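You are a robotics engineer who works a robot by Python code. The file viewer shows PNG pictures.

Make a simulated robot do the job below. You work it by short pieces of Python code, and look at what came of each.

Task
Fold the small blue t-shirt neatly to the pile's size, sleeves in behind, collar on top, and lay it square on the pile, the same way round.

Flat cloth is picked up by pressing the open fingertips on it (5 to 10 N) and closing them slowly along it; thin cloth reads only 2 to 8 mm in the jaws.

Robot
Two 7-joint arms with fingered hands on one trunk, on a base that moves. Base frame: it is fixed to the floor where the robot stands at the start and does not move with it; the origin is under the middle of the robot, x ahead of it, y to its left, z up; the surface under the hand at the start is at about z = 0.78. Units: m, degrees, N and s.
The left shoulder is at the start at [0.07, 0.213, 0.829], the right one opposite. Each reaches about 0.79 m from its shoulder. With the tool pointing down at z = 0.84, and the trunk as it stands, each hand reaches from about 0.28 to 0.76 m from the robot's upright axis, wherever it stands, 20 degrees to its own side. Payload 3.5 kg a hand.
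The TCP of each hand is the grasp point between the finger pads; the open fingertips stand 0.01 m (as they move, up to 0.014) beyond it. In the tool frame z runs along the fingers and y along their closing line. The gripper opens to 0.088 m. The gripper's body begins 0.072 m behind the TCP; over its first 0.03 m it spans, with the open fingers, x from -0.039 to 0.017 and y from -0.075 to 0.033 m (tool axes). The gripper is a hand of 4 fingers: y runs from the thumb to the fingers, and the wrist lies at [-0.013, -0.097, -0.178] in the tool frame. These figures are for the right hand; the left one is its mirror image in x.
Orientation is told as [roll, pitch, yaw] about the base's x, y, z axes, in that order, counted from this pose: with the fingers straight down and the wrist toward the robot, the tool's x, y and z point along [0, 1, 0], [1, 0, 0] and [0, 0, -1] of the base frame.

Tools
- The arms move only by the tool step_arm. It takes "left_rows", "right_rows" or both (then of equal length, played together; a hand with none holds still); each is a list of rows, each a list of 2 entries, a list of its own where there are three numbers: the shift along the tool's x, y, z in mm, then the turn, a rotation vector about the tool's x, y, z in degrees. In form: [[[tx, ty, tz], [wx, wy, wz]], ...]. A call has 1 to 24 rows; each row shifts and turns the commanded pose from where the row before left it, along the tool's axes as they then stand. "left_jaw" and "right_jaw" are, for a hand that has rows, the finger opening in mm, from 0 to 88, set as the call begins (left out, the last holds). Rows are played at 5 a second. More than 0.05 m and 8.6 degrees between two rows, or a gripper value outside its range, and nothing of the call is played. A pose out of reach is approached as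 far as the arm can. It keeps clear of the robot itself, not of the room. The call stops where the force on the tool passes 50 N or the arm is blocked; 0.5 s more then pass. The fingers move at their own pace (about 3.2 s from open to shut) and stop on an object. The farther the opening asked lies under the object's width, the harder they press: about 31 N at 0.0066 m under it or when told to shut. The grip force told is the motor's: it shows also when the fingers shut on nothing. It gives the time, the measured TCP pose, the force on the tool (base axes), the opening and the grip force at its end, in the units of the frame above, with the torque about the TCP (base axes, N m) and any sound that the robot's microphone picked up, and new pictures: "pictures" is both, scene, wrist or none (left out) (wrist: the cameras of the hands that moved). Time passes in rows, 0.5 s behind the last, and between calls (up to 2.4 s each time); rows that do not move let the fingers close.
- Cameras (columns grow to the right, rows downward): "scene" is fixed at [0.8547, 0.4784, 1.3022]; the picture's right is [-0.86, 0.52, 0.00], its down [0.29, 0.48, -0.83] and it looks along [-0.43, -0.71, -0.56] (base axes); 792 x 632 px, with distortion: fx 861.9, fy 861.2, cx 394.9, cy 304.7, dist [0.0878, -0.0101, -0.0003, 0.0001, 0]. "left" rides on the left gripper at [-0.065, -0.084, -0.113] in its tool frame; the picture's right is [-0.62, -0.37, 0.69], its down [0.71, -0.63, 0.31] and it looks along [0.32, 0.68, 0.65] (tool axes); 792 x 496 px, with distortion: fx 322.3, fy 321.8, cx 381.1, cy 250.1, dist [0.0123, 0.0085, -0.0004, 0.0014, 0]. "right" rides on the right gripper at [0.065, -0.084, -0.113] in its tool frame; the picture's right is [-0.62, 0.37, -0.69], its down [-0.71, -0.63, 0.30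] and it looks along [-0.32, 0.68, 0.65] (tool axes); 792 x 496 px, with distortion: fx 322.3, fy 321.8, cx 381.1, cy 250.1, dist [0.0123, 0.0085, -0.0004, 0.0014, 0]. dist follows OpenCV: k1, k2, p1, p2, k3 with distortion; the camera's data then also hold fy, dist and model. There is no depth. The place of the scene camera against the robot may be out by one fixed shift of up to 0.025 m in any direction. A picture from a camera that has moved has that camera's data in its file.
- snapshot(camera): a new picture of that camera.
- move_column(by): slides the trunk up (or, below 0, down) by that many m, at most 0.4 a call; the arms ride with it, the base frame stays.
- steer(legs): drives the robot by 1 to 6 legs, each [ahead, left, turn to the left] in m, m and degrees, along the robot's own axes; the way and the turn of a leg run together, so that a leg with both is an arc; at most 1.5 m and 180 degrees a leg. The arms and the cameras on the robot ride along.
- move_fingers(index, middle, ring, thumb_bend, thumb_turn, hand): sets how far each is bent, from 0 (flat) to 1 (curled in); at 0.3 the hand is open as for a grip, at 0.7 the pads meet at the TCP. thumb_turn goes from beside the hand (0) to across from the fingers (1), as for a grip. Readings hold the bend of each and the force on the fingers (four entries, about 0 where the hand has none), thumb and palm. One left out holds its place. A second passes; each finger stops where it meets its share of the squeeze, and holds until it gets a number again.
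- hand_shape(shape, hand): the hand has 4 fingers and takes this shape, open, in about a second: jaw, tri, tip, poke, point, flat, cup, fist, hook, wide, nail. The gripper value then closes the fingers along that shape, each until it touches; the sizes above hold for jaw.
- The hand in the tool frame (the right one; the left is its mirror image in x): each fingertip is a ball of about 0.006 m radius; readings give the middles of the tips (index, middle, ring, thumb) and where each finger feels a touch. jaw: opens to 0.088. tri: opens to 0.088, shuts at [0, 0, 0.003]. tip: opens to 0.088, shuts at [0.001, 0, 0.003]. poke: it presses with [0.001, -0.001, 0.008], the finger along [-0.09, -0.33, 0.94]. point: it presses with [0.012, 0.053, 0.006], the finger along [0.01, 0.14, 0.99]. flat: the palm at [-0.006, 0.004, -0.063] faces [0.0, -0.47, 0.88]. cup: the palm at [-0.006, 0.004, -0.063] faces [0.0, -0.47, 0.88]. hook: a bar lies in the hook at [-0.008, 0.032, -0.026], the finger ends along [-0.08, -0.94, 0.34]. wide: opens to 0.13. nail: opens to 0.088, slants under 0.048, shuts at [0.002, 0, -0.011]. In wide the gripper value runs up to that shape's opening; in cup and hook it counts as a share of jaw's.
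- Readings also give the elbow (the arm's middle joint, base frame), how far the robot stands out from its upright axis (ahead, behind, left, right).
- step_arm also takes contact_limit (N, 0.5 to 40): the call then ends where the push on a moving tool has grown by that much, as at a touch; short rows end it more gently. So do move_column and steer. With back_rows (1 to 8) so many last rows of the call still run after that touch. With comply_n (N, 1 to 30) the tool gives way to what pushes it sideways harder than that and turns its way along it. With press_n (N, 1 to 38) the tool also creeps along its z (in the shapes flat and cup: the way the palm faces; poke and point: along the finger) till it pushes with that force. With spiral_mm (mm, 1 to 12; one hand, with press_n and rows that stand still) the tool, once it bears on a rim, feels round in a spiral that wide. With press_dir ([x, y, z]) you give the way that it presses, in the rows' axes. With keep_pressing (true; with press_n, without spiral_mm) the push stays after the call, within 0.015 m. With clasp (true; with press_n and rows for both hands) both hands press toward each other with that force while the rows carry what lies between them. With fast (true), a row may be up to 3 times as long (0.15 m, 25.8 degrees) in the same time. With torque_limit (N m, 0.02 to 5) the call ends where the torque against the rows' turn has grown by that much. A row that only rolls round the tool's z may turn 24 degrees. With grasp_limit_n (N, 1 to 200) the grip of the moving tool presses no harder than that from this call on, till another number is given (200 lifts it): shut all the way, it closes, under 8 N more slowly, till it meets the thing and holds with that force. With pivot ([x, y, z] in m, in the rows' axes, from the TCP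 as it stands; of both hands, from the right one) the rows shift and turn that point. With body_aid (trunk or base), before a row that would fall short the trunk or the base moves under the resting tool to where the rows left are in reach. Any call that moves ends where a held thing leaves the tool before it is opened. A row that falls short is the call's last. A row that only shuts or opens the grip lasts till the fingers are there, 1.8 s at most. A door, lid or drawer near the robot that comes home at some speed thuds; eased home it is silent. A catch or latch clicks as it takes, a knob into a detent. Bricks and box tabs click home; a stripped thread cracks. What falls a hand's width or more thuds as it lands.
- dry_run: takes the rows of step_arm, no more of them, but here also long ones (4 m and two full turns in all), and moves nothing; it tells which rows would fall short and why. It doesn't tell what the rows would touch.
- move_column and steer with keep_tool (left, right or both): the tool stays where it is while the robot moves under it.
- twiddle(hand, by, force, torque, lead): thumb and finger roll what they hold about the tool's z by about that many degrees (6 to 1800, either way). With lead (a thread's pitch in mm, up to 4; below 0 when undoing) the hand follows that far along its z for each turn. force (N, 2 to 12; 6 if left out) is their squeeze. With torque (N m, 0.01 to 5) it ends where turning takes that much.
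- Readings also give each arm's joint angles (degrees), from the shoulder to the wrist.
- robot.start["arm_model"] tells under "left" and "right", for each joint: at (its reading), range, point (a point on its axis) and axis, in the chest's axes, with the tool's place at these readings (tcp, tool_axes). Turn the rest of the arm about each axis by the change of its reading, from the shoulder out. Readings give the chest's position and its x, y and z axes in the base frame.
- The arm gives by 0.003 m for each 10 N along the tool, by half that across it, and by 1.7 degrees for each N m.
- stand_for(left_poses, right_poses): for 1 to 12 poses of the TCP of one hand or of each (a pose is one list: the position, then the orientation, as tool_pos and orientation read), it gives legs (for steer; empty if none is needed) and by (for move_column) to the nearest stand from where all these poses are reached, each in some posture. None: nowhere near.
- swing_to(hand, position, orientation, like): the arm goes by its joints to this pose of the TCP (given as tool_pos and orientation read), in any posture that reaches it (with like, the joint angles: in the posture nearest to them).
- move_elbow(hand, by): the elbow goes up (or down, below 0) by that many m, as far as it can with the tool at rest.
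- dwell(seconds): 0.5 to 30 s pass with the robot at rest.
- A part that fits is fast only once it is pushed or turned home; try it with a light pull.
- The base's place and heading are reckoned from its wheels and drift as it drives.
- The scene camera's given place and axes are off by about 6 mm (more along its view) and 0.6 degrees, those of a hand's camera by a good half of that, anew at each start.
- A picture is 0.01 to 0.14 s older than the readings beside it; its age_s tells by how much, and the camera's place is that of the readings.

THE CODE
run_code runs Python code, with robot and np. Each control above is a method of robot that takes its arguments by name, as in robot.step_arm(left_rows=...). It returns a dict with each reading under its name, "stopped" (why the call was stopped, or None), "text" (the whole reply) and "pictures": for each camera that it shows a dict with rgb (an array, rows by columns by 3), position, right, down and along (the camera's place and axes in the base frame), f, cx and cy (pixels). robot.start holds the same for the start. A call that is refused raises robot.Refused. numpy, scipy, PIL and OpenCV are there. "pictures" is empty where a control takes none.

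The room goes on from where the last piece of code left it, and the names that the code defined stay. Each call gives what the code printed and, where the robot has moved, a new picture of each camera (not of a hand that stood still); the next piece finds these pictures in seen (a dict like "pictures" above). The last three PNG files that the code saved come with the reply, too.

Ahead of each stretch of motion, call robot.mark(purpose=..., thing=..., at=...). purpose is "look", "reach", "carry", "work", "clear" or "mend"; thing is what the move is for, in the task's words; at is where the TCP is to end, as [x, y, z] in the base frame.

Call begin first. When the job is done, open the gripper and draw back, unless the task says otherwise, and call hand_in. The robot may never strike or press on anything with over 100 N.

Request:
begin()

```text
The code runs in /workdir/runs/start0.
time_s: 0.0
left_tool_pos: [0.4923, 0.1715, 1.0324]
left_orientation: [0.2, 0.3, 0.5]
left_contact_force: [0.0, 0.0, 0.0]
left_moment: [0.0, 0.0, 0.0]
left_opening: 0.0876
left_finger_force: 0.1
left_shape: jaw
left_bend: [0.3, 0.3, 0.3, 0.3, 0.97]
left_finger forces: [0.0, 0.1, 0.0, 0.1, 0.0, 0.1]
left_fingertips: [[-0.0054, 0.0491, 0.0016], [0.0085, 0.0497, 0.0026], [0.023, 0.05, 0.0003], [-0.0004, -0.0496, 0.001]]
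left_joint angles: [163.4, 6.9, 42.2, 55.4, 79.5, -52.5, -52.3]
left_elbow: [0.1749, 0.229, 1.1062]
right_tool_pos: [0.504, -0.158, 1.0206]
right_orientation: [-0.4, -0.1, 0.1]
right_contact_force: [0.0, 0.0, 0.0]
right_moment: [0.0, 0.0, 0.0]
right_opening: 0.0876
right_finger_force: 0.1
right_shape: jaw
right_bend: [0.3, 0.3, 0.3, 0.3, 0.97]
right_finger forces: [0.0, 0.0, 0.1, 0.0, 0.1, 0.1]
right_fingertips: [[0.0042, 0.0491, 0.0016], [-0.0089, 0.0494, 0.0032], [-0.0227, 0.0503, 0.0002], [0.0002, -0.0502, 0.001]]
right_joint angles: [162.0, 7.3, 44.6, 57.9, 76.7, -49.5, -48.3]
right_elbow: [0.1809, -0.23, 1.1029]
trunk travel left (down, up): [-0.392, 0.448]
robot x, y, heading: [-0.0001, -0.0018, -0.0]
stands out: [0.57, 0.26, 0.3, 0.31]
chest position: [0.0021, -0.0001, 0.8287]
chest axes: [[1.0, 0.0, -0.0026], [0.0, 1.0, 0.0], [0.0026, 0.0, 1.0]]
at 0 s; pictures: scene, right, left
```

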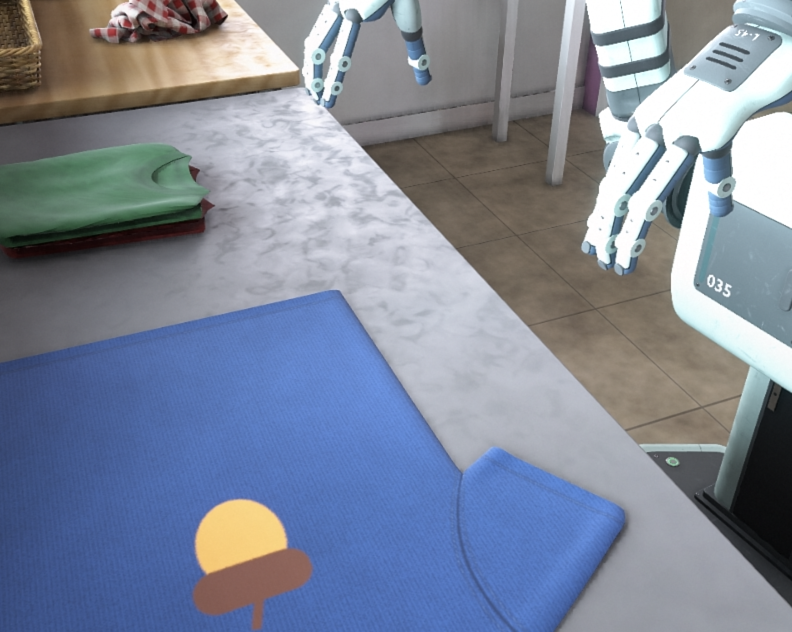

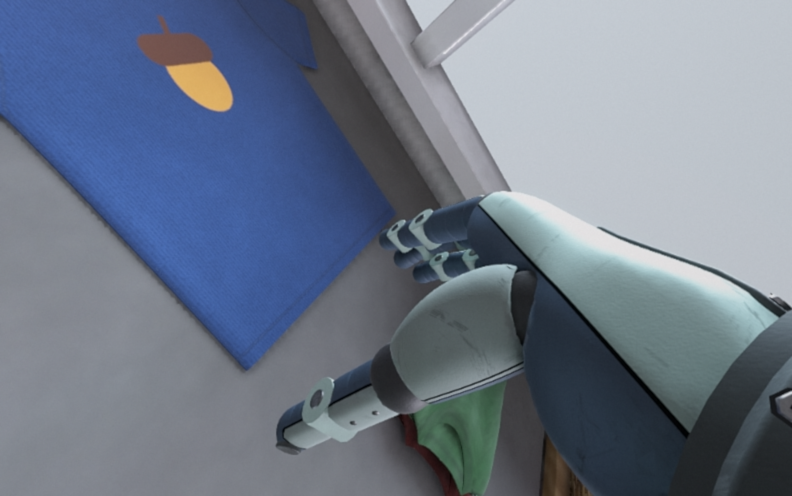

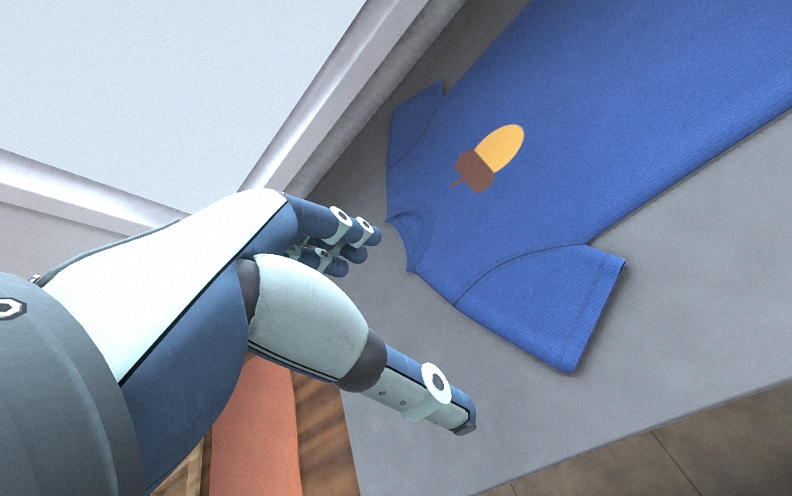

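```python
import cv2, numpy as np
from PIL import Image
print(robot.start.keys())
P=robot.start['pictures']
for k,v in P.items():
    print(k,{a:(b if a!='rgb' else b.shape) for a,b in v.items()})
print(robot.start['arm_model'])
```

```text
dict_keys(['stopped', 'text', 'time_s', 'left_tool_pos', 'left_orientation', 'left_contact_force', 'left_moment', 'left_opening', 'left_finger_force', 'left_shape', 'left_bend', 'left_finger forces', 'left_fingertips', 'left_joint angles', 'left_elbow', 'right_tool_pos', 'right_orientation', 'right_contact_force', 'right_moment', 'right_opening', 'right_finger_force', 'right_shape', 'right_bend', 'right_finger forces', 'right_fingertips', 'right_joint angles', 'right_elbow', 'trunk travel left (down, up)', 'robot x, y, heading', 'stands out', 'chest position', 'chest axes', 'pictures', 'arm_model'])
scene {'position': array([0.8547, 0.4784, 1.3022]), 'right': array([-0.8562,  0.5167,  0.    ]), 'down': array([ 0.2907,  0.4818, -0.8267]), 'along': array([-0.4271, -0.7078, -0.5627]), 'f': 861.9, 'cx': 394.9, 'cy': 304.7, 'fy': 861.2, 'dist': array([ 0.0878, -0.0101, -0.0003,  0.0001,  0.    ]), 'model': 'radial', 'age_s': 0.069, 'rgb': (632, 792, 3)}
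right {'position': array([ 0.419 , -0.0924,  1.1326]), 'right': array([ 0.3682, -0.615 ,  0.6973]), 'down': array([-0.6285, -0.7173, -0.3008]), 'along': array([ 0.6851, -0.3276, -0.6506]), 'f': 322.3, 'cx': 381.1, 'cy': 250.1, 'fy': 321.8, 'dist': array([ 0.0123,  0.0085, -0.0004,  0.0014,  0.    ]), 'model': 'radial', 'age_s': 0.039, 'rgb': (496, 792, 3)}
left {'position': array([0.4089, 0.1046, 1.1449]), 'right': array([-0.3669, -0.6203, -0.6934]), 'down': array([-0.6371,  0.7107, -0.2987]), 'along': array([ 0.6779,  0.3321, -0.6558]), 'f': 322.3, 'cx': 381.1, 'cy': 250.1, 'fy': 321.8, 'dist': array([ 0.0123,  0.0085, -0.0004,  0.0014,  0.    ]), 'model': 'radial', 'age_s': 0.034, 'rgb': (496, 792, 3)}
{'left': {'at': [163.41, 6.93, 42.18, 55.41, 79.47, -52.51, -52.35], 'range': [[-66.0, 170.0], [-23.0, 147.0], [-147.0, 147.0], [2.0, 144.0], [-84.0, 84.0], [-115.0, 115.0], [-172.0, 172.0]], 'point': [[0.0679, 0.1454, 0.0003], [0.0679, 0.2129, 0.0003], [0.0928, 0.2236, 0.0846], [0.172, 0.2292, 0.2775], [0.3359, 0.1366, 0.398], [0.3899, 0.1826, 0.3841], [0.423, 0.183, 0.3402]], 'axis': [[0.0, -1.0, 0.0], [-0.9591, 0.0, 0.2831], [-0.281, -0.1207, -0.9521], [0.6187, 0.7356, -0.2759], [-0.1852, 0.4778, 0.8587], [0.6375, -0.6066, 0.475], [-0.6022, -0.0076, 0.7983]], 'slides': [False, False, False, False, False, False, False], 'tcp': [0.487, 0.1713, 0.2063], 'tool_axes': [[-0.0089, 1.0, 0.0029], [1.0, 0.0089, 0.0005], [0.0005, 0.0029, -1.0]]}, 'right': {'at': [161.99, 7.33, 44.6, 57.87, 76.71, -49.51, -48.26], 'range': [[-66.0, 170.0], [-23.0, 147.0], [-147.0, 147.0], [2.0, 144.0], [-84.0, 84.0], [-115.0, 115.0], [-172.0, 172.0]], 'point': [[0.0679, -0.1454, 0.0003], [0.0679, -0.2129, 0.0003], [0.0948, -0.2242, 0.0839], [0.1781, -0.2304, 0.275], [0.3429, -0.1286, 0.3865], [0.4006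, -0.1696, 0.3717], [0.434, -0.1699, 0.328]], 'axis': [[0.0, -1.0, 0.0], [0.9518, 0.0, -0.3068], [0.3043, -0.1276, 0.944], [-0.6404, 0.7062, 0.3019], [0.1174, 0.4785, -0.8702], [-0.5914, -0.6703, -0.4483], [0.6073, -0.0044, -0.7945]], 'slides': [False, False, False, False, False, False, False], 'tcp': [0.4986, -0.1581, 0.1945], 'tool_axes': [[-0.0022, 1.0, -0.0072], [1.0, 0.0022, 0.0069], [0.0069, -0.0072, -1.0]]}}
at 0 s; pictures: none, as the robot has not moved
```

```python
def proj(c,pts):
    pts=np.asarray(pts,float)
    d=pts-np.array(c['position'])
    X=d@np.array(c['right']);Y=d@np.array(c['down']);Z=d@np.array(c['along'])
    Zs=np.where(Z>1e-3,Z,1e-3)
    x=X/Zs;y=Y/Zs
    k1,k2,p1,p2,k3=c['dist']
    r2=x*x+y*y
    rad=1+k1*r2+k2*r2**2+k3*r2**3
    xd=x*rad+2*p1*x*y+p2*(r2+2*x*x)
    yd=y*rad+p1*(r2+2*y*y)+2*p2*x*y
    u=c['f']*xd+c['cx'];v=c['fy']*yd+c['cy']
    bad=(Z<=1e-3)|(r2>4)
    u=np.where(bad,-1e4,u);v=np.where(bad,-1e4,v)
    return np.stack([u,v],-1)
def ray(c,uv):
    K=np.array([[c['f'],0,c['cx']],[0,c['fy'],c['cy']],[0,0,1.]])
    n=cv2.undistortPoints(np.array(uv,float).reshape(-1,1,2),K,np.array(c['dist'],float)).reshape(-1,2)
    d=n[:,:1]*np.array(c['right'])+n[:,1:]*np.array(c['down'])+np.array(c['along'])
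    return d/np.linalg.norm(d,axis=1,keepdims=True)
def hit(c,uv,z=0.78):
    d=ray(c,uv);p=np.array(c['position'])
    return p+d*((z-p[2])/d[:,2:3])
def tri(obs):
    A=np.zeros((3,3));b=np.zeros(3);L=[]
    for c,uv in obs:
        d=ray(c,[uv])[0];p=np.array(c['position']);M=np.eye(3)-np.outer(d,d);A+=M;b+=M@p;L.append((M,p))
    x=np.linalg.solve(A,b)
    return x,[float(np.linalg.norm(M@(x-p))) for M,p in L]
def ortho(c,z=0.78,xr=(0.25,1.05),yr=(-0.65,0.55),res=0.001,grid=0.05,name=None):
    xs=np.arange(xr[1],xr[0],-res);ys=np.arange(yr[1],yr[0],-res)
    Xg,Yg=np.meshgrid(xs,ys,indexing='ij')
    uv=proj(c,np.stack([Xg,Yg,np.full_like(Xg,z)],-1)).astype(np.float32)
    im=cv2.remap(np.ascontiguousarray(c['rgb']),uv[...,0],uv[...,1],cv2.INTER_CUBIC)
    if grid:
        ov=im.copy()
        for x in np.arange(np.ceil(xr[0]/grid)*grid,xr[1],grid):
            r=int(round((xr[1]-x)/res));cv2.line(ov,(0,r),(im.shape[1],r),(255,255,0),1)
        for y in np.arange(np.ceil(yr[0]/grid)*grid,yr[1],grid):
            q=int(round((yr[1]-y)/res));cv2.line(ov,(q,0),(q,im.shape[0]),(255,255,0),1)
        im=cv2.addWeighted(im,0.75,ov,0.25,0)
        for x in np.arange(np.ceil(xr[0]/grid)*grid,xr[1],grid):
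            r=int(round((xr[1]-x)/res));cv2.putText(im,'%.2f'%x,(2,r-2),0,0.4,(255,255,0),1)
        for y in np.arange(np.ceil(yr[0]/grid)*grid,yr[1],grid):
            q=int(round((yr[1]-y)/res));cv2.putText(im,'%.2f'%y,(q-16,12),0,0.38,(255,255,0),1)
    if name: Image.fromarray(im).save(name)
    return im
for k in P: ortho(P[k],name='o_%s.png'%k)
```

```text
at 0 s; pictures: o_scene.png, o_right.png, o_left.png
```

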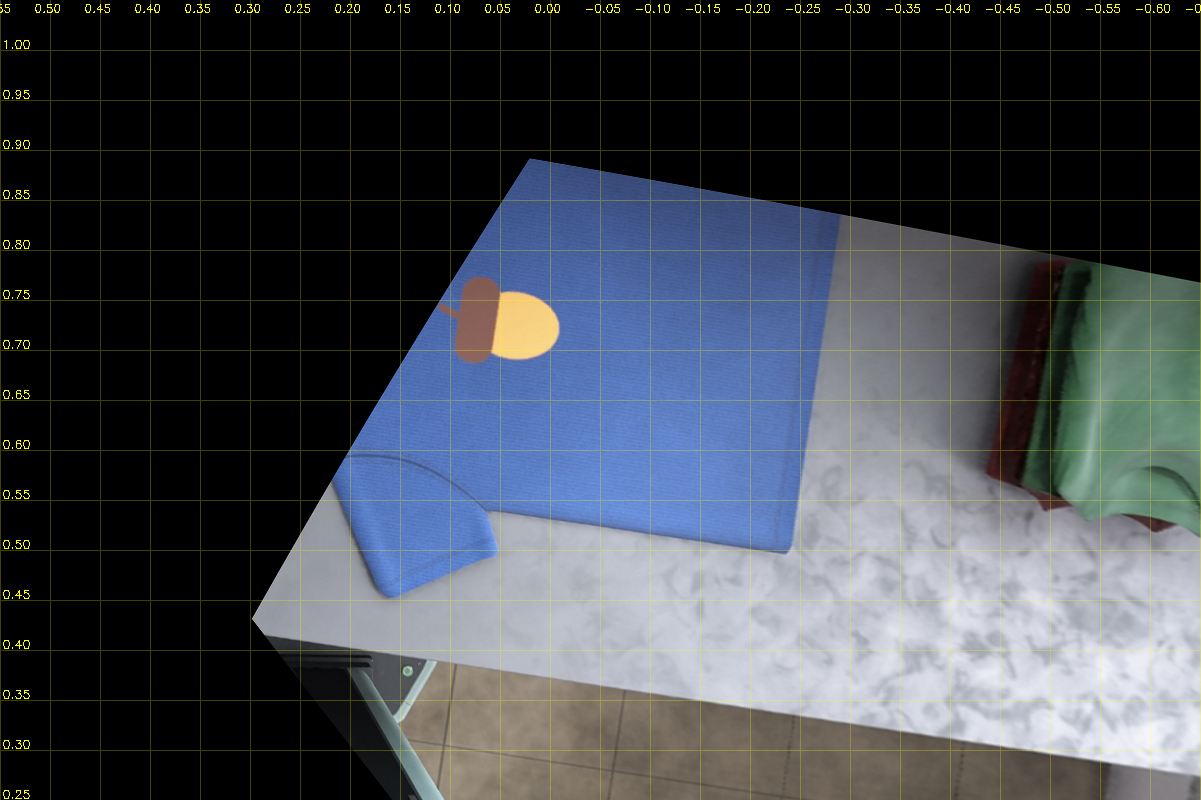

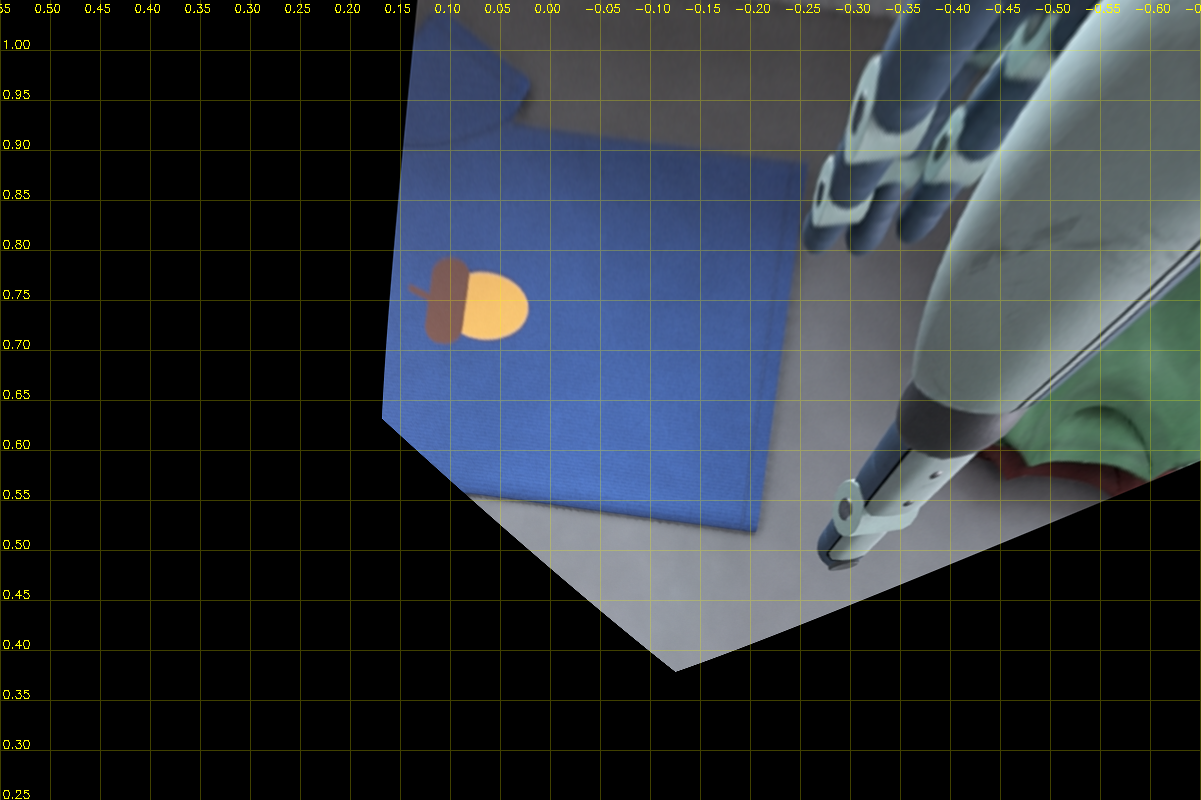

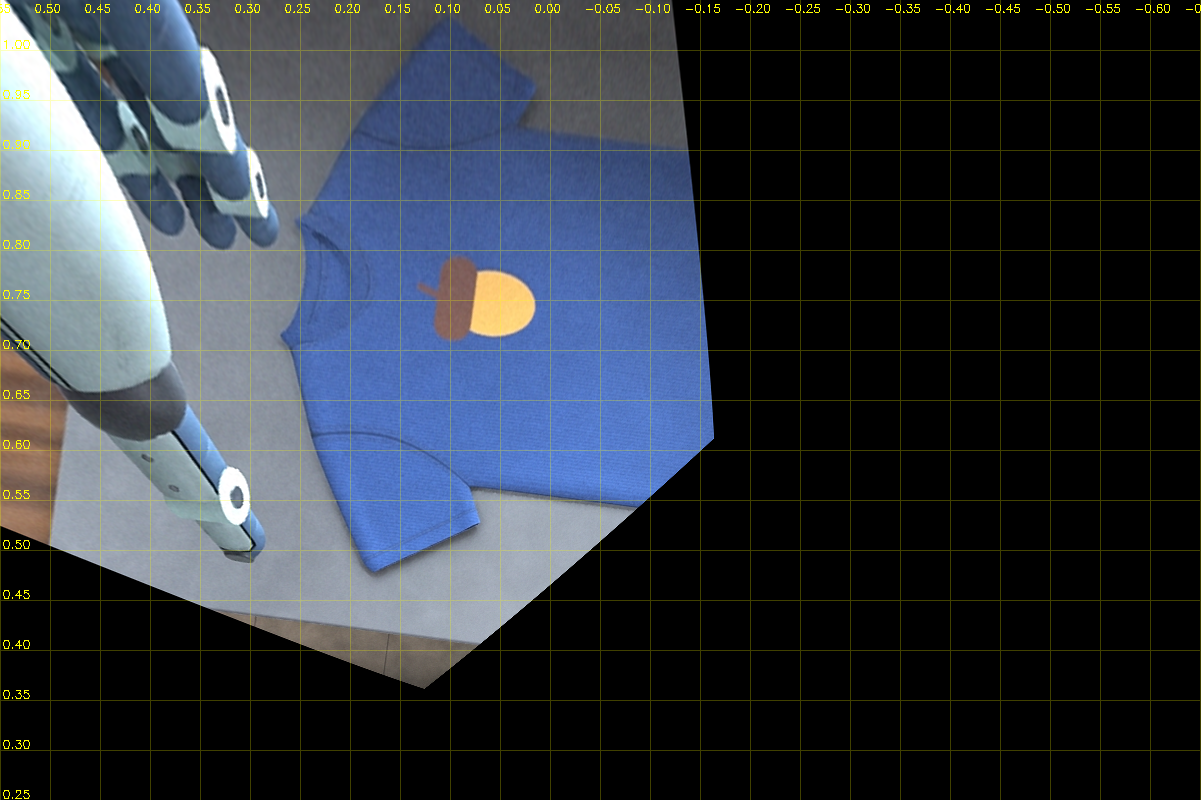

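```python
def crop(c,box,s=3,name='c.png',gamma=1.0):
    rgb=c['rgb'] if isinstance(c,dict) else c
    im=Image.fromarray((255*(rgb/255.)**gamma).astype(np.uint8)).crop(box)
    im=im.resize((im.width*s,im.height*s),Image.BICUBIC);im.save(name)
crop(P['scene'],(0,110,260,290),5,'c1.png',0.7)
crop(P['right'],(370,370,570,496),6,'c2.png',0.7)
ortho(P['left'],xr=(0.35,1.3),yr=(-0.3,0.7),name='c3.png')
```

```text
at 0 s; pictures: c1.png, c2.png, c3.png
```

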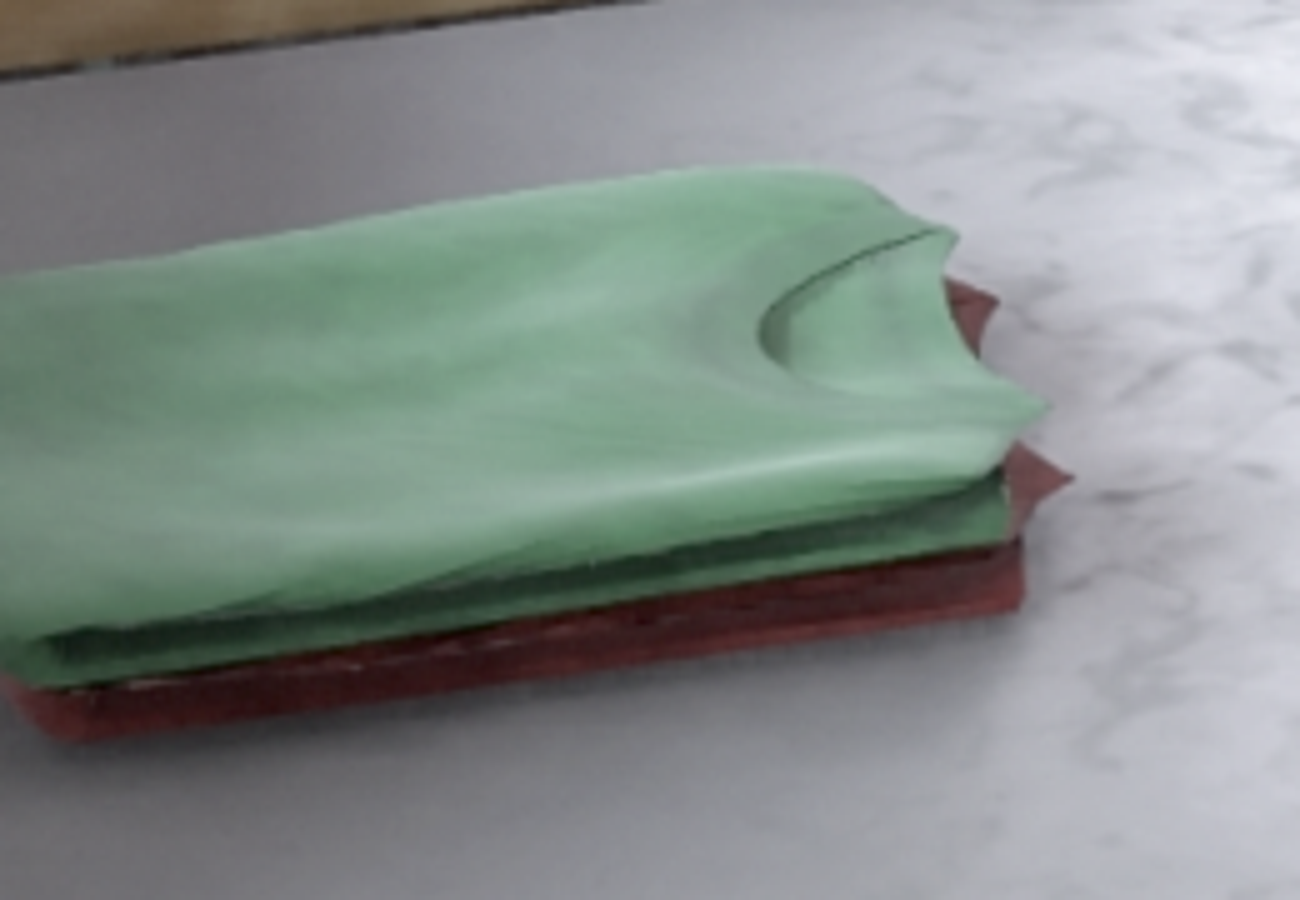

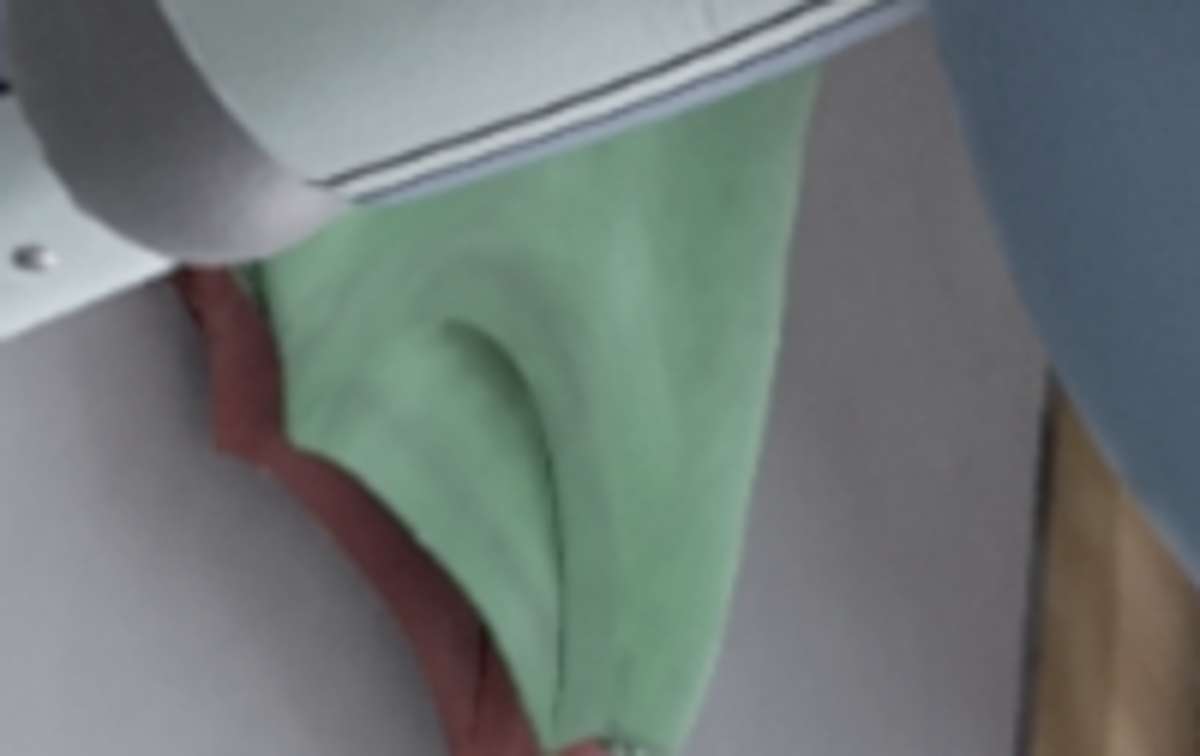

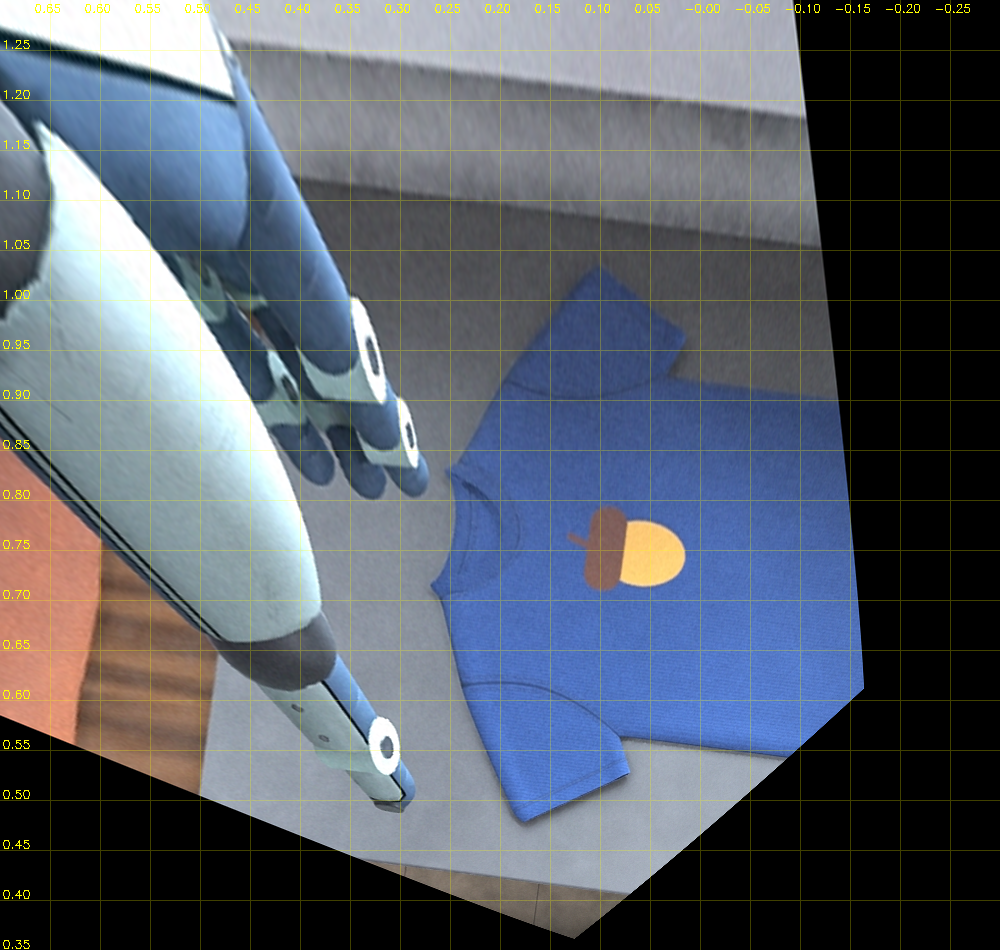

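```python
import time
from scipy.spatial.transform import Rotation as Rot
R0=np.array([[0,1,0],[1,0,0],[0,0,-1.]]).T
def Rof(o): return Rot.from_euler('xyz',o,degrees=True).as_matrix()@R0
def Oof(R): return Rot.from_matrix(R@R0.T).as_euler('xyz',degrees=True)
S=robot.start
def tips(S,h): return np.array(S[h+'_tool_pos'])+np.array(S[h+'_fingertips'])@Rof(S[h+'_orientation']).T
for h in ('left','right'):
    print(h,tips(S,h),proj(P['scene'],tips(S,h)), proj(P[h],tips(S,h)))
def sheet(items,name,w=60,s=5,cols=4,gamma=0.8):
    tiles=[]
    for c,(u,v) in items:
        rgb=c['rgb'];u0=int(round(u))-w//2;v0=int(round(v))-w//2
        im=Image.fromarray((255*(rgb/255.)**gamma).astype(np.uint8)).crop((u0,v0,u0+w,v0+w)).resize((w*s,w*s),Image.BICUBIC)
        a=np.array(im);q=(int((u-u0+.5)*s),int((v-v0+.5)*s))
        cv2.circle(a,q,2,(255,0,0),-1);cv2.putText(a,'%.0f,%.0f'%(u,v),(3,14),0,0.5,(255,255,0),1)
        tiles.append(a)
    while len(tiles)%cols: tiles.append(np.zeros_like(tiles[0]))
    Image.fromarray(np.vstack([np.hstack(tiles[i:i+cols]) for i in range(0,len(tiles),cols)])).save(name)
sc,l,r=P['scene'],P['left'],P['right']
sheet([(sc,(339,290)),(r,(246,370)),(r,(396,212)),(sc,(462,472)),(l,(587,245)),(sc,(496,447)),(l,(626,259)),(sc,(626,512)),(l,(572,374)),(l,(408,271)),(l,(385,220)),(l,(393,106)),(l,(442,80)),(l,(444,96)),(r,(317,70)),(r,(302,68))],'c1.png')
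crop(sc,(570,160,760,290),6,'c2.png');crop(sc,(290,20,450,120),6,'c3.png')
```

```text
left [[0.54143606 0.16653422 1.0305241 ]
 [0.54190971 0.18044229 1.02956949]
 [0.54209554 0.19493634 1.03191849]
 [0.44270079 0.17067063 1.03165833]] [[577.52276896 276.18104483]
 [592.91558685 288.87225089]
 [610.89573004 297.55129017]
 [704.29522689 233.86381871]] [[367.65357969 239.23948705]
 [354.31605144 256.18040502]
 [337.0734929  271.76500756]
 [449.55020308 410.83958944]]
right [[ 0.55309538 -0.15372558  1.01905642]
 [ 0.5534209  -0.16683588  1.01754844]
 [ 0.55433954 -0.18061302  1.02064627]
 [ 0.45380156 -0.1578946   1.01951101]] [[314.38077648 118.60365207]
 [307.24197128 115.26774472]
 [298.98306149 106.80720985]
 [410.972227    94.62512389]] [[394.83175587 239.47172472]
 [406.45625908 256.0158687 ]
 [424.25815377 269.78526518]
 [311.14600146 410.65001448]]
at 0 s; pictures: c1.png, c2.png, c3.png
```

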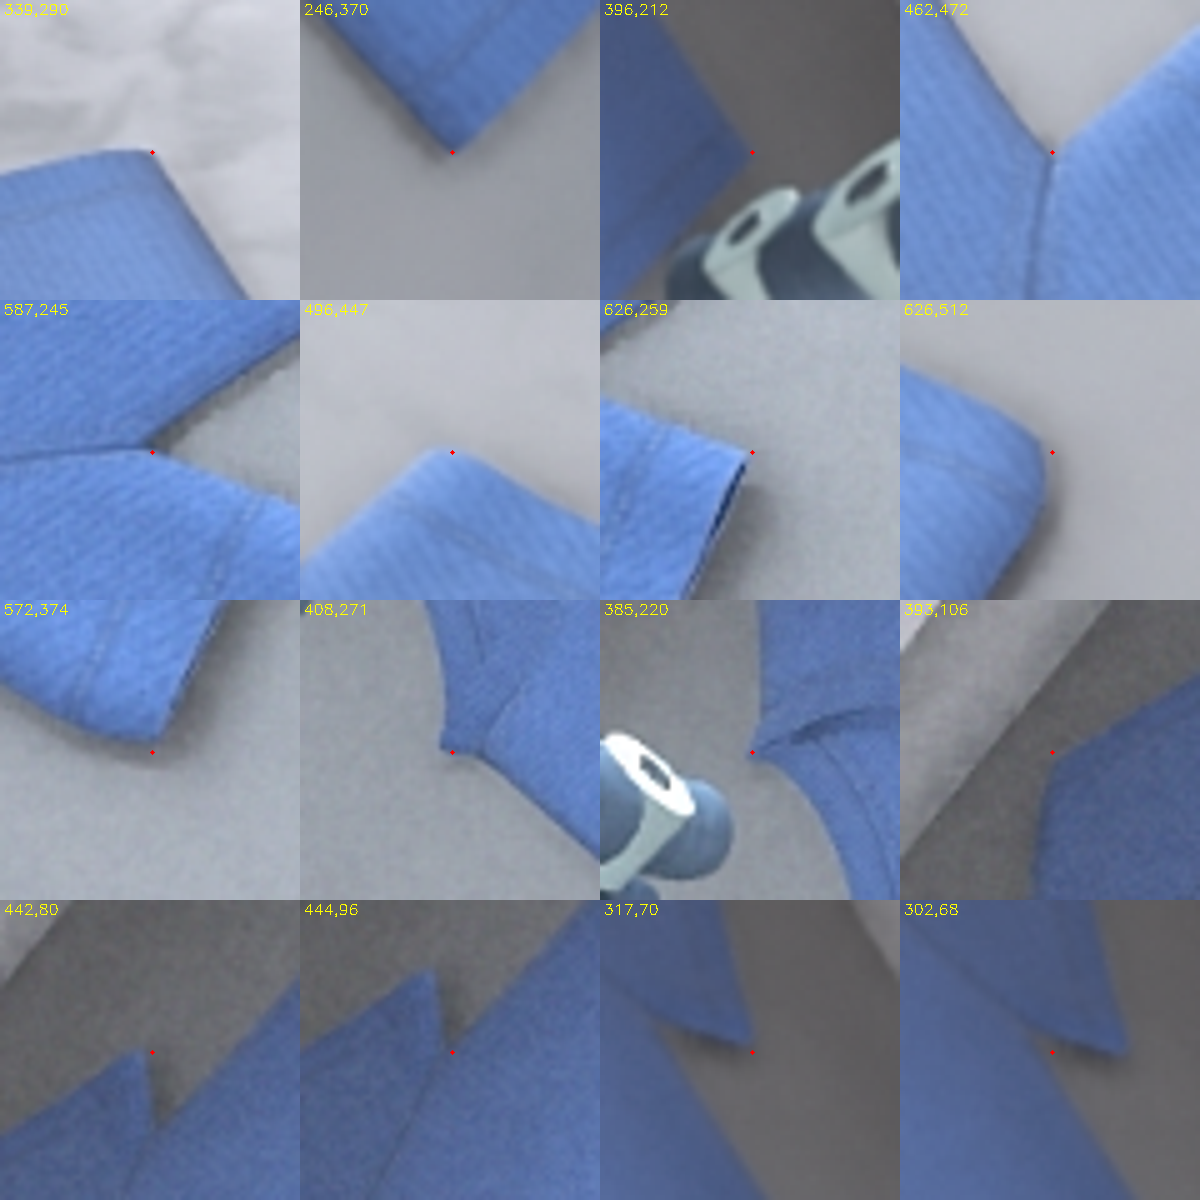

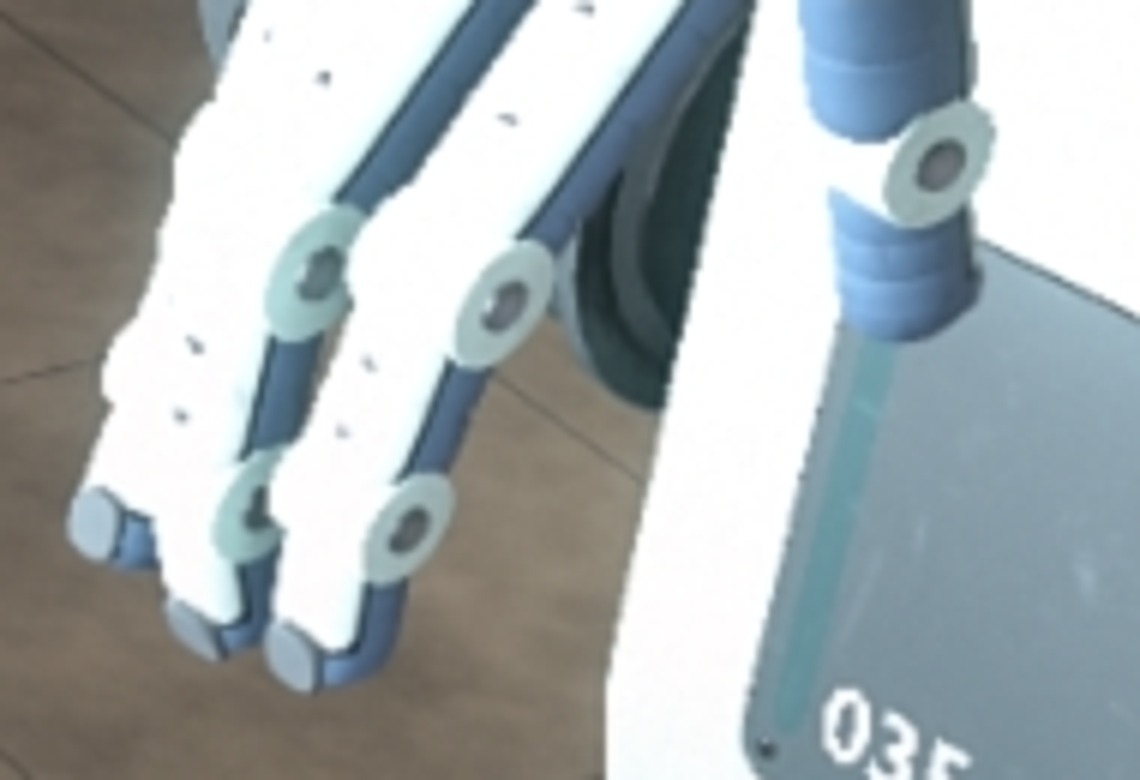

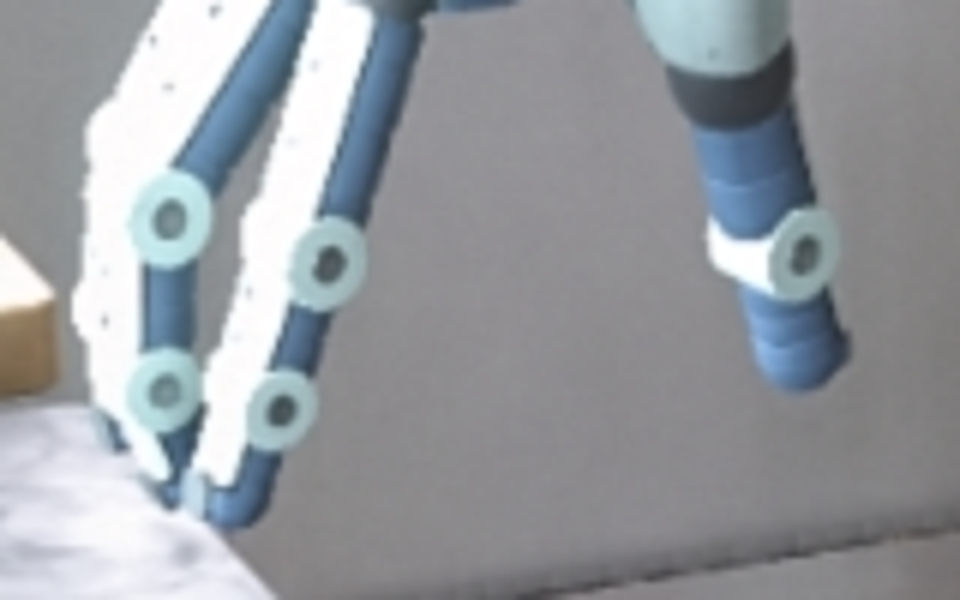

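```python
from scipy.optimize import least_squares
def adj(c,p):
    c=dict(c);Rm=Rot.from_rotvec(p[3:6]).as_matrix()
    c['position']=np.array(c['position'])+p[:3]
    for k in('right','down','along'): c[k]=Rm@np.array(c[k])
    return c
def acorn(c):
    rgb=c['rgb'].astype(int)
    m=((rgb[...,0]>170)&(rgb[...,0]-rgb[...,2]>60)&(rgb[...,1]>140)).astype(np.uint8)
    n,lab,st,ce=cv2.connectedComponentsWithStats(m)
    return st,ce
for k in P:
    st,ce=acorn(P[k]);print(k,[(s[4],c.round(1)) for s,c in zip(st,ce) if 500<s[4]<20000])
def acorn_c(c,box):
    # centroid on table plane, reprojected
    im=ortho(c,grid=0,xr=(0.65,0.85),yr=(-0.06,0.14),res=0.0005).astype(int)
    m=(im[...,0]>170)&(im[...,0]-im[...,2]>50)&(im[...,1]>145)
    rr,cc=np.nonzero(m);p=np.array([0.85-rr.mean()*0.0005,0.14-cc.mean()*0.0005,0.78])
    return proj(c,p)
ac={k:acorn_c(P[k],None) for k in P};print(ac)
obs={'acorn':dict(scene=ac['scene'],left=ac['left'],right=ac['right']),
'hemN':dict(scene=(339.5,290.5),right=(246,369.5)),
'pitN':dict(scene=(462,473),left=(586.5,244.5)),
'slvN_lo':dict(scene=(496,446.5),left=(625,259.5)),
'slvN_hi':dict(scene=(626,513),left=(573,372)),
'slvF_lo':dict(left=(440,79),right=(317,69)),
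'pitF':dict(left=(442.5,96),right=(297,62.5)),
}
ft=[(tips(S,'left')[0],(590.8,246.7)),(tips(S,'left')[1],(607,262)),(tips(S,'left')[2],(625.8,266.7)),(tips(S,'left')[3],(720,207.5)),(tips(S,'right')[0],(328,101.7)),(tips(S,'right')[3],(423.3,78))]
names=list(obs)
def res(x):
    cams={'scene':adj(P['scene'],x[0:6]),'left':adj(P['left'],x[6:12]),'right':adj(P['right'],x[12:18])}
    z=x[18];r=[]
    for i,n in enumerate(names):
        p=np.array([x[19+2*i],x[20+2*i],z])
        for k,uv in obs[n].items(): r+=list((proj(cams[k],p)-uv)/(2 if k=='scene' else 1.0))
    for p,uv in ft: r+=list((proj(cams['scene'],p)-uv)/5)
    r+=list(x[0:3]/0.02)+list(x[3:6]/0.008)
    for o in(6,12): r+=list(x[o:o+3]/0.003)+list(x[o+3:o+6]/0.006)
    r.append((z-0.785)/0.006)
    return np.array(r)
x0=np.zeros(19+2*len(names));x0[18]=0.785
for i,n in enumerate(names):
    k=list(obs[n])[-1];x0[19+2*i:21+2*i]=hit(P[k],[obs[n][k]])[0,:2]
so=least_squares(res,x0);x=so.x
np.set_printoptions(precision=4,suppress=True,linewidth=160)
print(x[:19],so.cost);print(res(x))
CS=x[0:6].copy()
cs,cl,cr=adj(P['scene'],x[0:6]),adj(P['left'],x[6:12]),adj(P['right'],x[12:18])
# hand camera corrections in tool frames
HC={}
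for h,o in(('left',6),('right',12)):
    Rt=Rof(S[h+'_orientation']);HC[h]=(Rt.T@x[o:o+3],Rt.T@x[o+3:o+6])
zs=x[18]
pts={n:x[19+2*i:21+2*i] for i,n in enumerate(names)}
pts['hemF']=hit(cr,[(396,212)],zs)[0,:2]
for n,uv in dict(colN=(406,270),colF=(385,220),slvF_hi=(393.5,107),shN=(455,306)).items(): pts[n]=hit(cl,[uv],zs)[0,:2]
for n in pts: print(n,pts[n])
print('pile collar tips',tri([(cs,(1050/5,110+405/5)),(cr,(370+290/6,370+442/6))]),tri([(cs,(955/5,110+232/5)),(cr,(370+548/6,370+748/6))]))
print('red tip',tri([(cs,(1073/5,110+478/5)),(cr,(370+215/6,370+452/6))]))
print('pile base',hit(cs,[(1020/5,110+610/5),(70/5,110+743/5)],0.781))
```

```text
scene [(np.int32(655), array([163.2,  60.8])), (np.int32(4662), array([237.3, 534.8]))]
right [(np.int32(1993), array([202.9,  84.1]))]
left [(np.int32(1370), array([500. , 146.2])), (np.int32(1441), array([288. , 460.8]))]
{'scene': array([237.75645251, 533.17050784]), 'right': array([204.8586969 ,  84.58686675]), 'left': array([498.8794864, 146.1520704])}
[ 0.0101  0.0051 -0.0169 -0.0014  0.0061  0.007  -0.002   0.0014  0.0014  0.002  -0.0019 -0.005   0.0028 -0.0018 -0.0011 -0.0037  0.0005  0.      0.786 ] 8.866119327074077
[ 0.3113  0.881   0.5568  0.2448  0.4675  0.0223  0.5639 -0.4281  0.1907 -0.1909  0.8348 -0.758  -0.3991 -0.4677 -1.6779  1.1876  0.4954  0.8496  0.1812
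 -0.9017 -0.3629 -0.0104 -0.0892 -0.1933 -0.1772  0.0132 -0.416  -0.5167 -0.5246  0.2277  0.2145  0.3044  0.0959 -0.3135 -0.0017  0.35   -0.1834  0.2518
 -0.457  -0.5917 -0.2131 -0.2633  0.5038  0.2539 -0.8427 -0.1702  0.7611  0.8709 -0.6599  0.4748  0.4633  0.3308 -0.3112 -0.8285  0.9224 -0.5868 -0.3549
 -0.6093  0.0821  0.0019  0.174 ]
acorn [0.7393 0.0509]
hemN [ 0.5199 -0.2056]
pitN [0.5595 0.0821]
slvN_lo [0.524  0.0728]
slvN_hi [0.4764 0.1782]
slvF_lo [0.9567 0.0135]
pitF [0.9199 0.0345]
hemF [ 0.8824 -0.2563]
colN [0.7112 0.2681]
colF [0.8246 0.2513]
slvF_hi [1.0296 0.0994]
shN [0.6096 0.2363]
pile collar tips (array([ 0.5712, -0.4482,  0.811 ]), [0.001232283209934529, 0.0012322832099347333]) (array([ 0.5574, -0.5531,  0.8131]), [0.002301135886190882, 0.0023011358861909133])
red tip (array([ 0.5676, -0.4491,  0.7897]), [0.0012216592036795439, 0.0012216592036794034])
pile base [[ 0.5977 -0.4056  0.781 ]
 [ 0.7999 -0.4512  0.781 ]]
at 0 s; pictures: none, as the robot has not moved
```

```python
AM=robot.start['arm_model']
def rodr(a,t):
    K=np.array([[0,-a[2],a[1]],[a[2],0,-a[0]],[-a[1],a[0],0]]);return np.eye(3)+np.sin(t)*K+(1-np.cos(t))*K@K
ARM={}
for h in AM:
    m=AM[h];ax=np.array(m['axis'],float);ax/=np.linalg.norm(ax,axis=1,keepdims=True)
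    Rt=np.array(m['tool_axes'],float).T;U,_,V=np.linalg.svd(Rt)
    ARM[h]=dict(at=np.radians(m['at']),rng=np.radians(m['range']),pt=np.array(m['point']),ax=ax,tcp=np.array(m['tcp']),R=U@V)
def fk(h,q):
    A=ARM[h];R=np.eye(3);t=np.zeros(3);pts=[];axs=[]
    for i in range(7):
        p=R@A['pt'][i]+t;a=R@A['ax'][i];pts.append(p);axs.append(a)
        Ri=rodr(a,q[i]-A['at'][i]);R=Ri@R;t=Ri@(t-p)+p
    return R@A['tcp']+t,R@A['R'],np.array(pts),np.array(axs)
def ik(h,p,R,q0,it=80):
    A=ARM[h];q=q0.copy();lo,hi=A['rng'].T;mid=(lo+hi)/2;hw=(hi-lo)/2
    for k in range(it):
        pp,RR,pts,axs=fk(h,q)
        e=np.r_[p-pp,0.25*Rot.from_matrix(R@RR.T).as_rotvec()]
        J=np.vstack([np.cross(axs,pp-pts).T,0.25*axs.T])
        Ji=J.T@np.linalg.inv(J@J.T+2e-4*np.eye(6))
        s=(q-mid)/hw;g=-0.25*s**5
        dq=Ji@e+(np.eye(7)-Ji@J)@g*(1 if k<it-10 else 0)
        n=np.abs(dq).max()
        if n>0.25:dq*=0.25/n
        q=np.clip(q+dq,lo,hi)
        if n<2e-3 and k>3:break
    pp,RR,pts,axs=fk(h,q)
    err=np.linalg.norm(np.r_[p-pp,0.25*Rot.from_matrix(R@RR.T).as_rotvec()])
    return q,err,np.degrees(np.minimum(q-lo,hi-q).min()),pts
TH=np.radians(-8.0)
def Rz(d): return rodr(np.array([0,0,1.]),np.radians(d))
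def Ry(d): return rodr(np.array([0,1.,0]),np.radians(d))
def Rx(d): return rodr(np.array([1.,0,0]),np.radians(d))
RT=Rz(-8.0)
def T2B(p): return RT@np.array(p,float)
def B2T(p): 
    p=np.array(p,float)
    if p.shape[-1]==2: return p@RT[:2,:2]
    return p@RT
def HR(psi,tilt=0,roll=0):  # table frame; tilt>0: fingers point forward, wrist lower
    return Rz(psi)@Ry(-tilt)@Rx(roll)@R0
for n in pts: print(n,B2T(pts[n]))
print('edge',B2T(hit(cs,[(330,117),(560,352),(790,594)],0.78)),B2T(hit(cl,[(480,494),(790,378),(360,490),(340,385)],0.78)))
print('back',B2T(hit(cl,[(310,196),(400,85),(465,5)],0.78)),B2T(hit(cr,[(320,20),(440,215)],0.78)))
print('right end',B2T(hit(cs,[(300,88),(5,126)],0.78)))
for z in (0.15,0.25,0.3): print('base',z,hit(cs,[(640,447),(725,447),(697,492)],z))
for h in ARM:
    print(h,fk(h,ARM[h]['at'])[2], fk(h,np.zeros(7))[2])
```

```text
acorn [0.725  0.1533]
hemN [ 0.5434 -0.1313]
pitN [0.5426 0.1592]
slvN_lo [0.5088 0.145 ]
slvN_hi [0.4469 0.2428]
slvF_lo [0.9455 0.1465]
pitF [0.9062 0.1622]
hemF [ 0.9095 -0.131 ]
colN [0.6669 0.3644]
colF [0.7816 0.3636]
slvF_hi [1.0057 0.2417]
shN [0.5708 0.3189]
edge [[ 0.3906 -0.6055  0.78  ]
 [ 0.3815  0.0451  0.78  ]
 [ 0.3835  0.3418  0.78  ]] [[0.3881 0.3924 0.78  ]
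 [0.3912 0.1286 0.78  ]
 [0.4366 0.5695 0.78  ]
 [0.5792 0.5678 0.78  ]]
back [[1.0485 0.5387 0.78  ]
 [1.0527 0.2068 0.78  ]
 [1.0531 0.0326 0.78  ]] [[ 1.0525  0.236   0.78  ]
 [ 1.0504 -0.211   0.78  ]]
right end [[ 0.3953 -0.7422  0.78  ]
 [ 0.845  -0.7398  0.78  ]]
base 0.15 [[-0.1527 -0.3162  0.15  ]
 [-0.2896 -0.2381  0.15  ]
 [-0.1575 -0.1827  0.15  ]]
base 0.25 [[-0.063  -0.2458  0.25  ]
 [-0.1879 -0.1745  0.25  ]
 [-0.0674 -0.124   0.25  ]]
base 0.3 [[-0.0182 -0.2106  0.3   ]
 [-0.1371 -0.1427  0.3   ]
 [-0.0224 -0.0947  0.3   ]]
left [[0.0679 0.1454 0.0003]
 [0.0679 0.2129 0.0003]
 [0.0928 0.2236 0.0846]
 [0.172  0.2292 0.2775]
 [0.3359 0.1366 0.398 ]
 [0.3899 0.1826 0.3841]
 [0.423  0.183  0.3402]] [[ 0.0679  0.1454  0.0003]
 [ 0.0679  0.2129  0.0003]
 [ 0.0681  0.2129 -0.0882]
 [ 0.0397  0.2128 -0.2949]
 [ 0.0692  0.2129 -0.5165]
 [ 0.0694  0.213  -0.5888]
 [ 0.0695  0.213  -0.6437]]
right [[ 0.0679 -0.1454  0.0003]
 [ 0.0679 -0.2129  0.0003]
 [ 0.0948 -0.2242  0.0839]
 [ 0.1781 -0.2304  0.275 ]
 [ 0.3429 -0.1286  0.3865]
 [ 0.4006 -0.1696  0.3717]
 [ 0.434  -0.1699  0.328 ]] [[ 0.0679 -0.1454  0.0003]
 [ 0.0679 -0.2129  0.0003]
 [ 0.0682 -0.2129 -0.0882]
 [ 0.0397 -0.2129 -0.2949]
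 [ 0.0693 -0.2129 -0.5164]
 [ 0.0694 -0.2129 -0.5887]
 [ 0.0696 -0.213  -0.6437]]
at 0 s; pictures: none, as the robot has not moved
```

```python
def best(h,pT,RTt,base,seeds=None):
    # base=(u,v,heading in table frame, chest z)
    Rb=Rz(base[2]);p=Rb.T@(np.array(pT)-np.array([base[0],base[1],base[3]]));R=Rb.T@RTt
    out=None
    if seeds is None:
        seeds=[ARM[h]['at'],np.radians([70,30,20,70,0,0,0]),np.radians([90,40,60,70,40,-30,-40]),np.radians([40,40,-40,90,0,20,60])]
    for s in seeds:
        q,e,m,pp=ik(h,p,R,np.array(s))
        sc=(m if e<0.002 else -e*1000)
        if out is None or sc>out[0]: out=(sc,q,pp@Rb.T+np.array([base[0],base[1],base[3]]))
    return out
t0=time.time()
for cz in (0.95,1.1,1.25):
  for hd in (0,-30):
    print('chest',cz,'heading',hd)
    for tilt in (-35,0,40):
        row=[]
        for v in (-0.45,-0.3,-0.15,0,0.15,0.3):
            a=best('left',(0.81,v,0.79),HR(-90,tilt),(0.1,0,hd,cz));b=best('right',(0.405,v,0.79),HR(-90,tilt),(0.1,0,hd,cz))
            row.append('%4.0f/%4.0f'%(a[0],b[0]))
        print('  tilt',tilt,' '.join(row))
print(time.time()-t0)
```

```text
chest 0.95 heading 0
  tilt -35 -427/  25 -285/   4 -158/ -10  -85/  14  -57/   6  -56/-189
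  tilt 0 -332/   6 -186/ -22  -96/  10  -60/ -13  -54/-190  -76/-336
  tilt 40 -254/   2 -122/   1  -75/ -95  -56/-257  -66/-298 -105/-489
chest 0.95 heading -30
  tilt -35 -202/  32 -116/  30  -43/  27   27/   6   46/-152   38/-326
  tilt 0 -136/  25  -57/  16   14/ -17   47/-166   40/-283  -17/-431
  tilt 40  -94/  -5  -25/-103   34/-209   40/-329   -2/-401  -57/-553
chest 1.1 heading 0
  tilt -35 -467/  29 -314/   8 -172/   4  -93/  19  -62/   1  -62/-235
  tilt 0 -349/  14 -187/   6 -109/  12  -73/ -34  -63/-233  -85/-400
  tilt 40 -263/  13 -153/   0 -105/-123  -87/-321  -96/-375 -131/-526
chest 1.1 heading -30
  tilt -35 -203/  43 -118/  33  -51/  23   14/  -7   42/-213   29/-407
  tilt 0 -148/  26  -70/   9  -14/ -47   36/-213   29/-382  -30/-501
  tilt 40 -125/ -35  -59/-166  -19/-294  -13/-401  -34/-492  -84/-603
chest 1.25 heading 0
  tilt -35 -498/  48 -335/  30 -197/  26 -125/  24  -99/   1  -98/-219
  tilt 0 -364/  37 -219/  27 -150/   9 -113/ -64 -103/-326 -123/-549
  tilt 40 -300/  13 -207/ -14 -160/-204 -138/-485 -143/-391 -178/-502
chest 1.25 heading -30
  tilt -35 -235/  45 -151/  38  -84/  22  -39/   0  -21/-231  -33/-379
  tilt 0 -190/  26 -111/   8  -57/ -72  -31/-270  -36/-460  -71/-544
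  tilt 40 -183/   4 -117/ -65  -81/-203  -72/-280  -92/-433 -135/-502
11.5323166847229
at 0 s; pictures: none, as the robot has not moved
```

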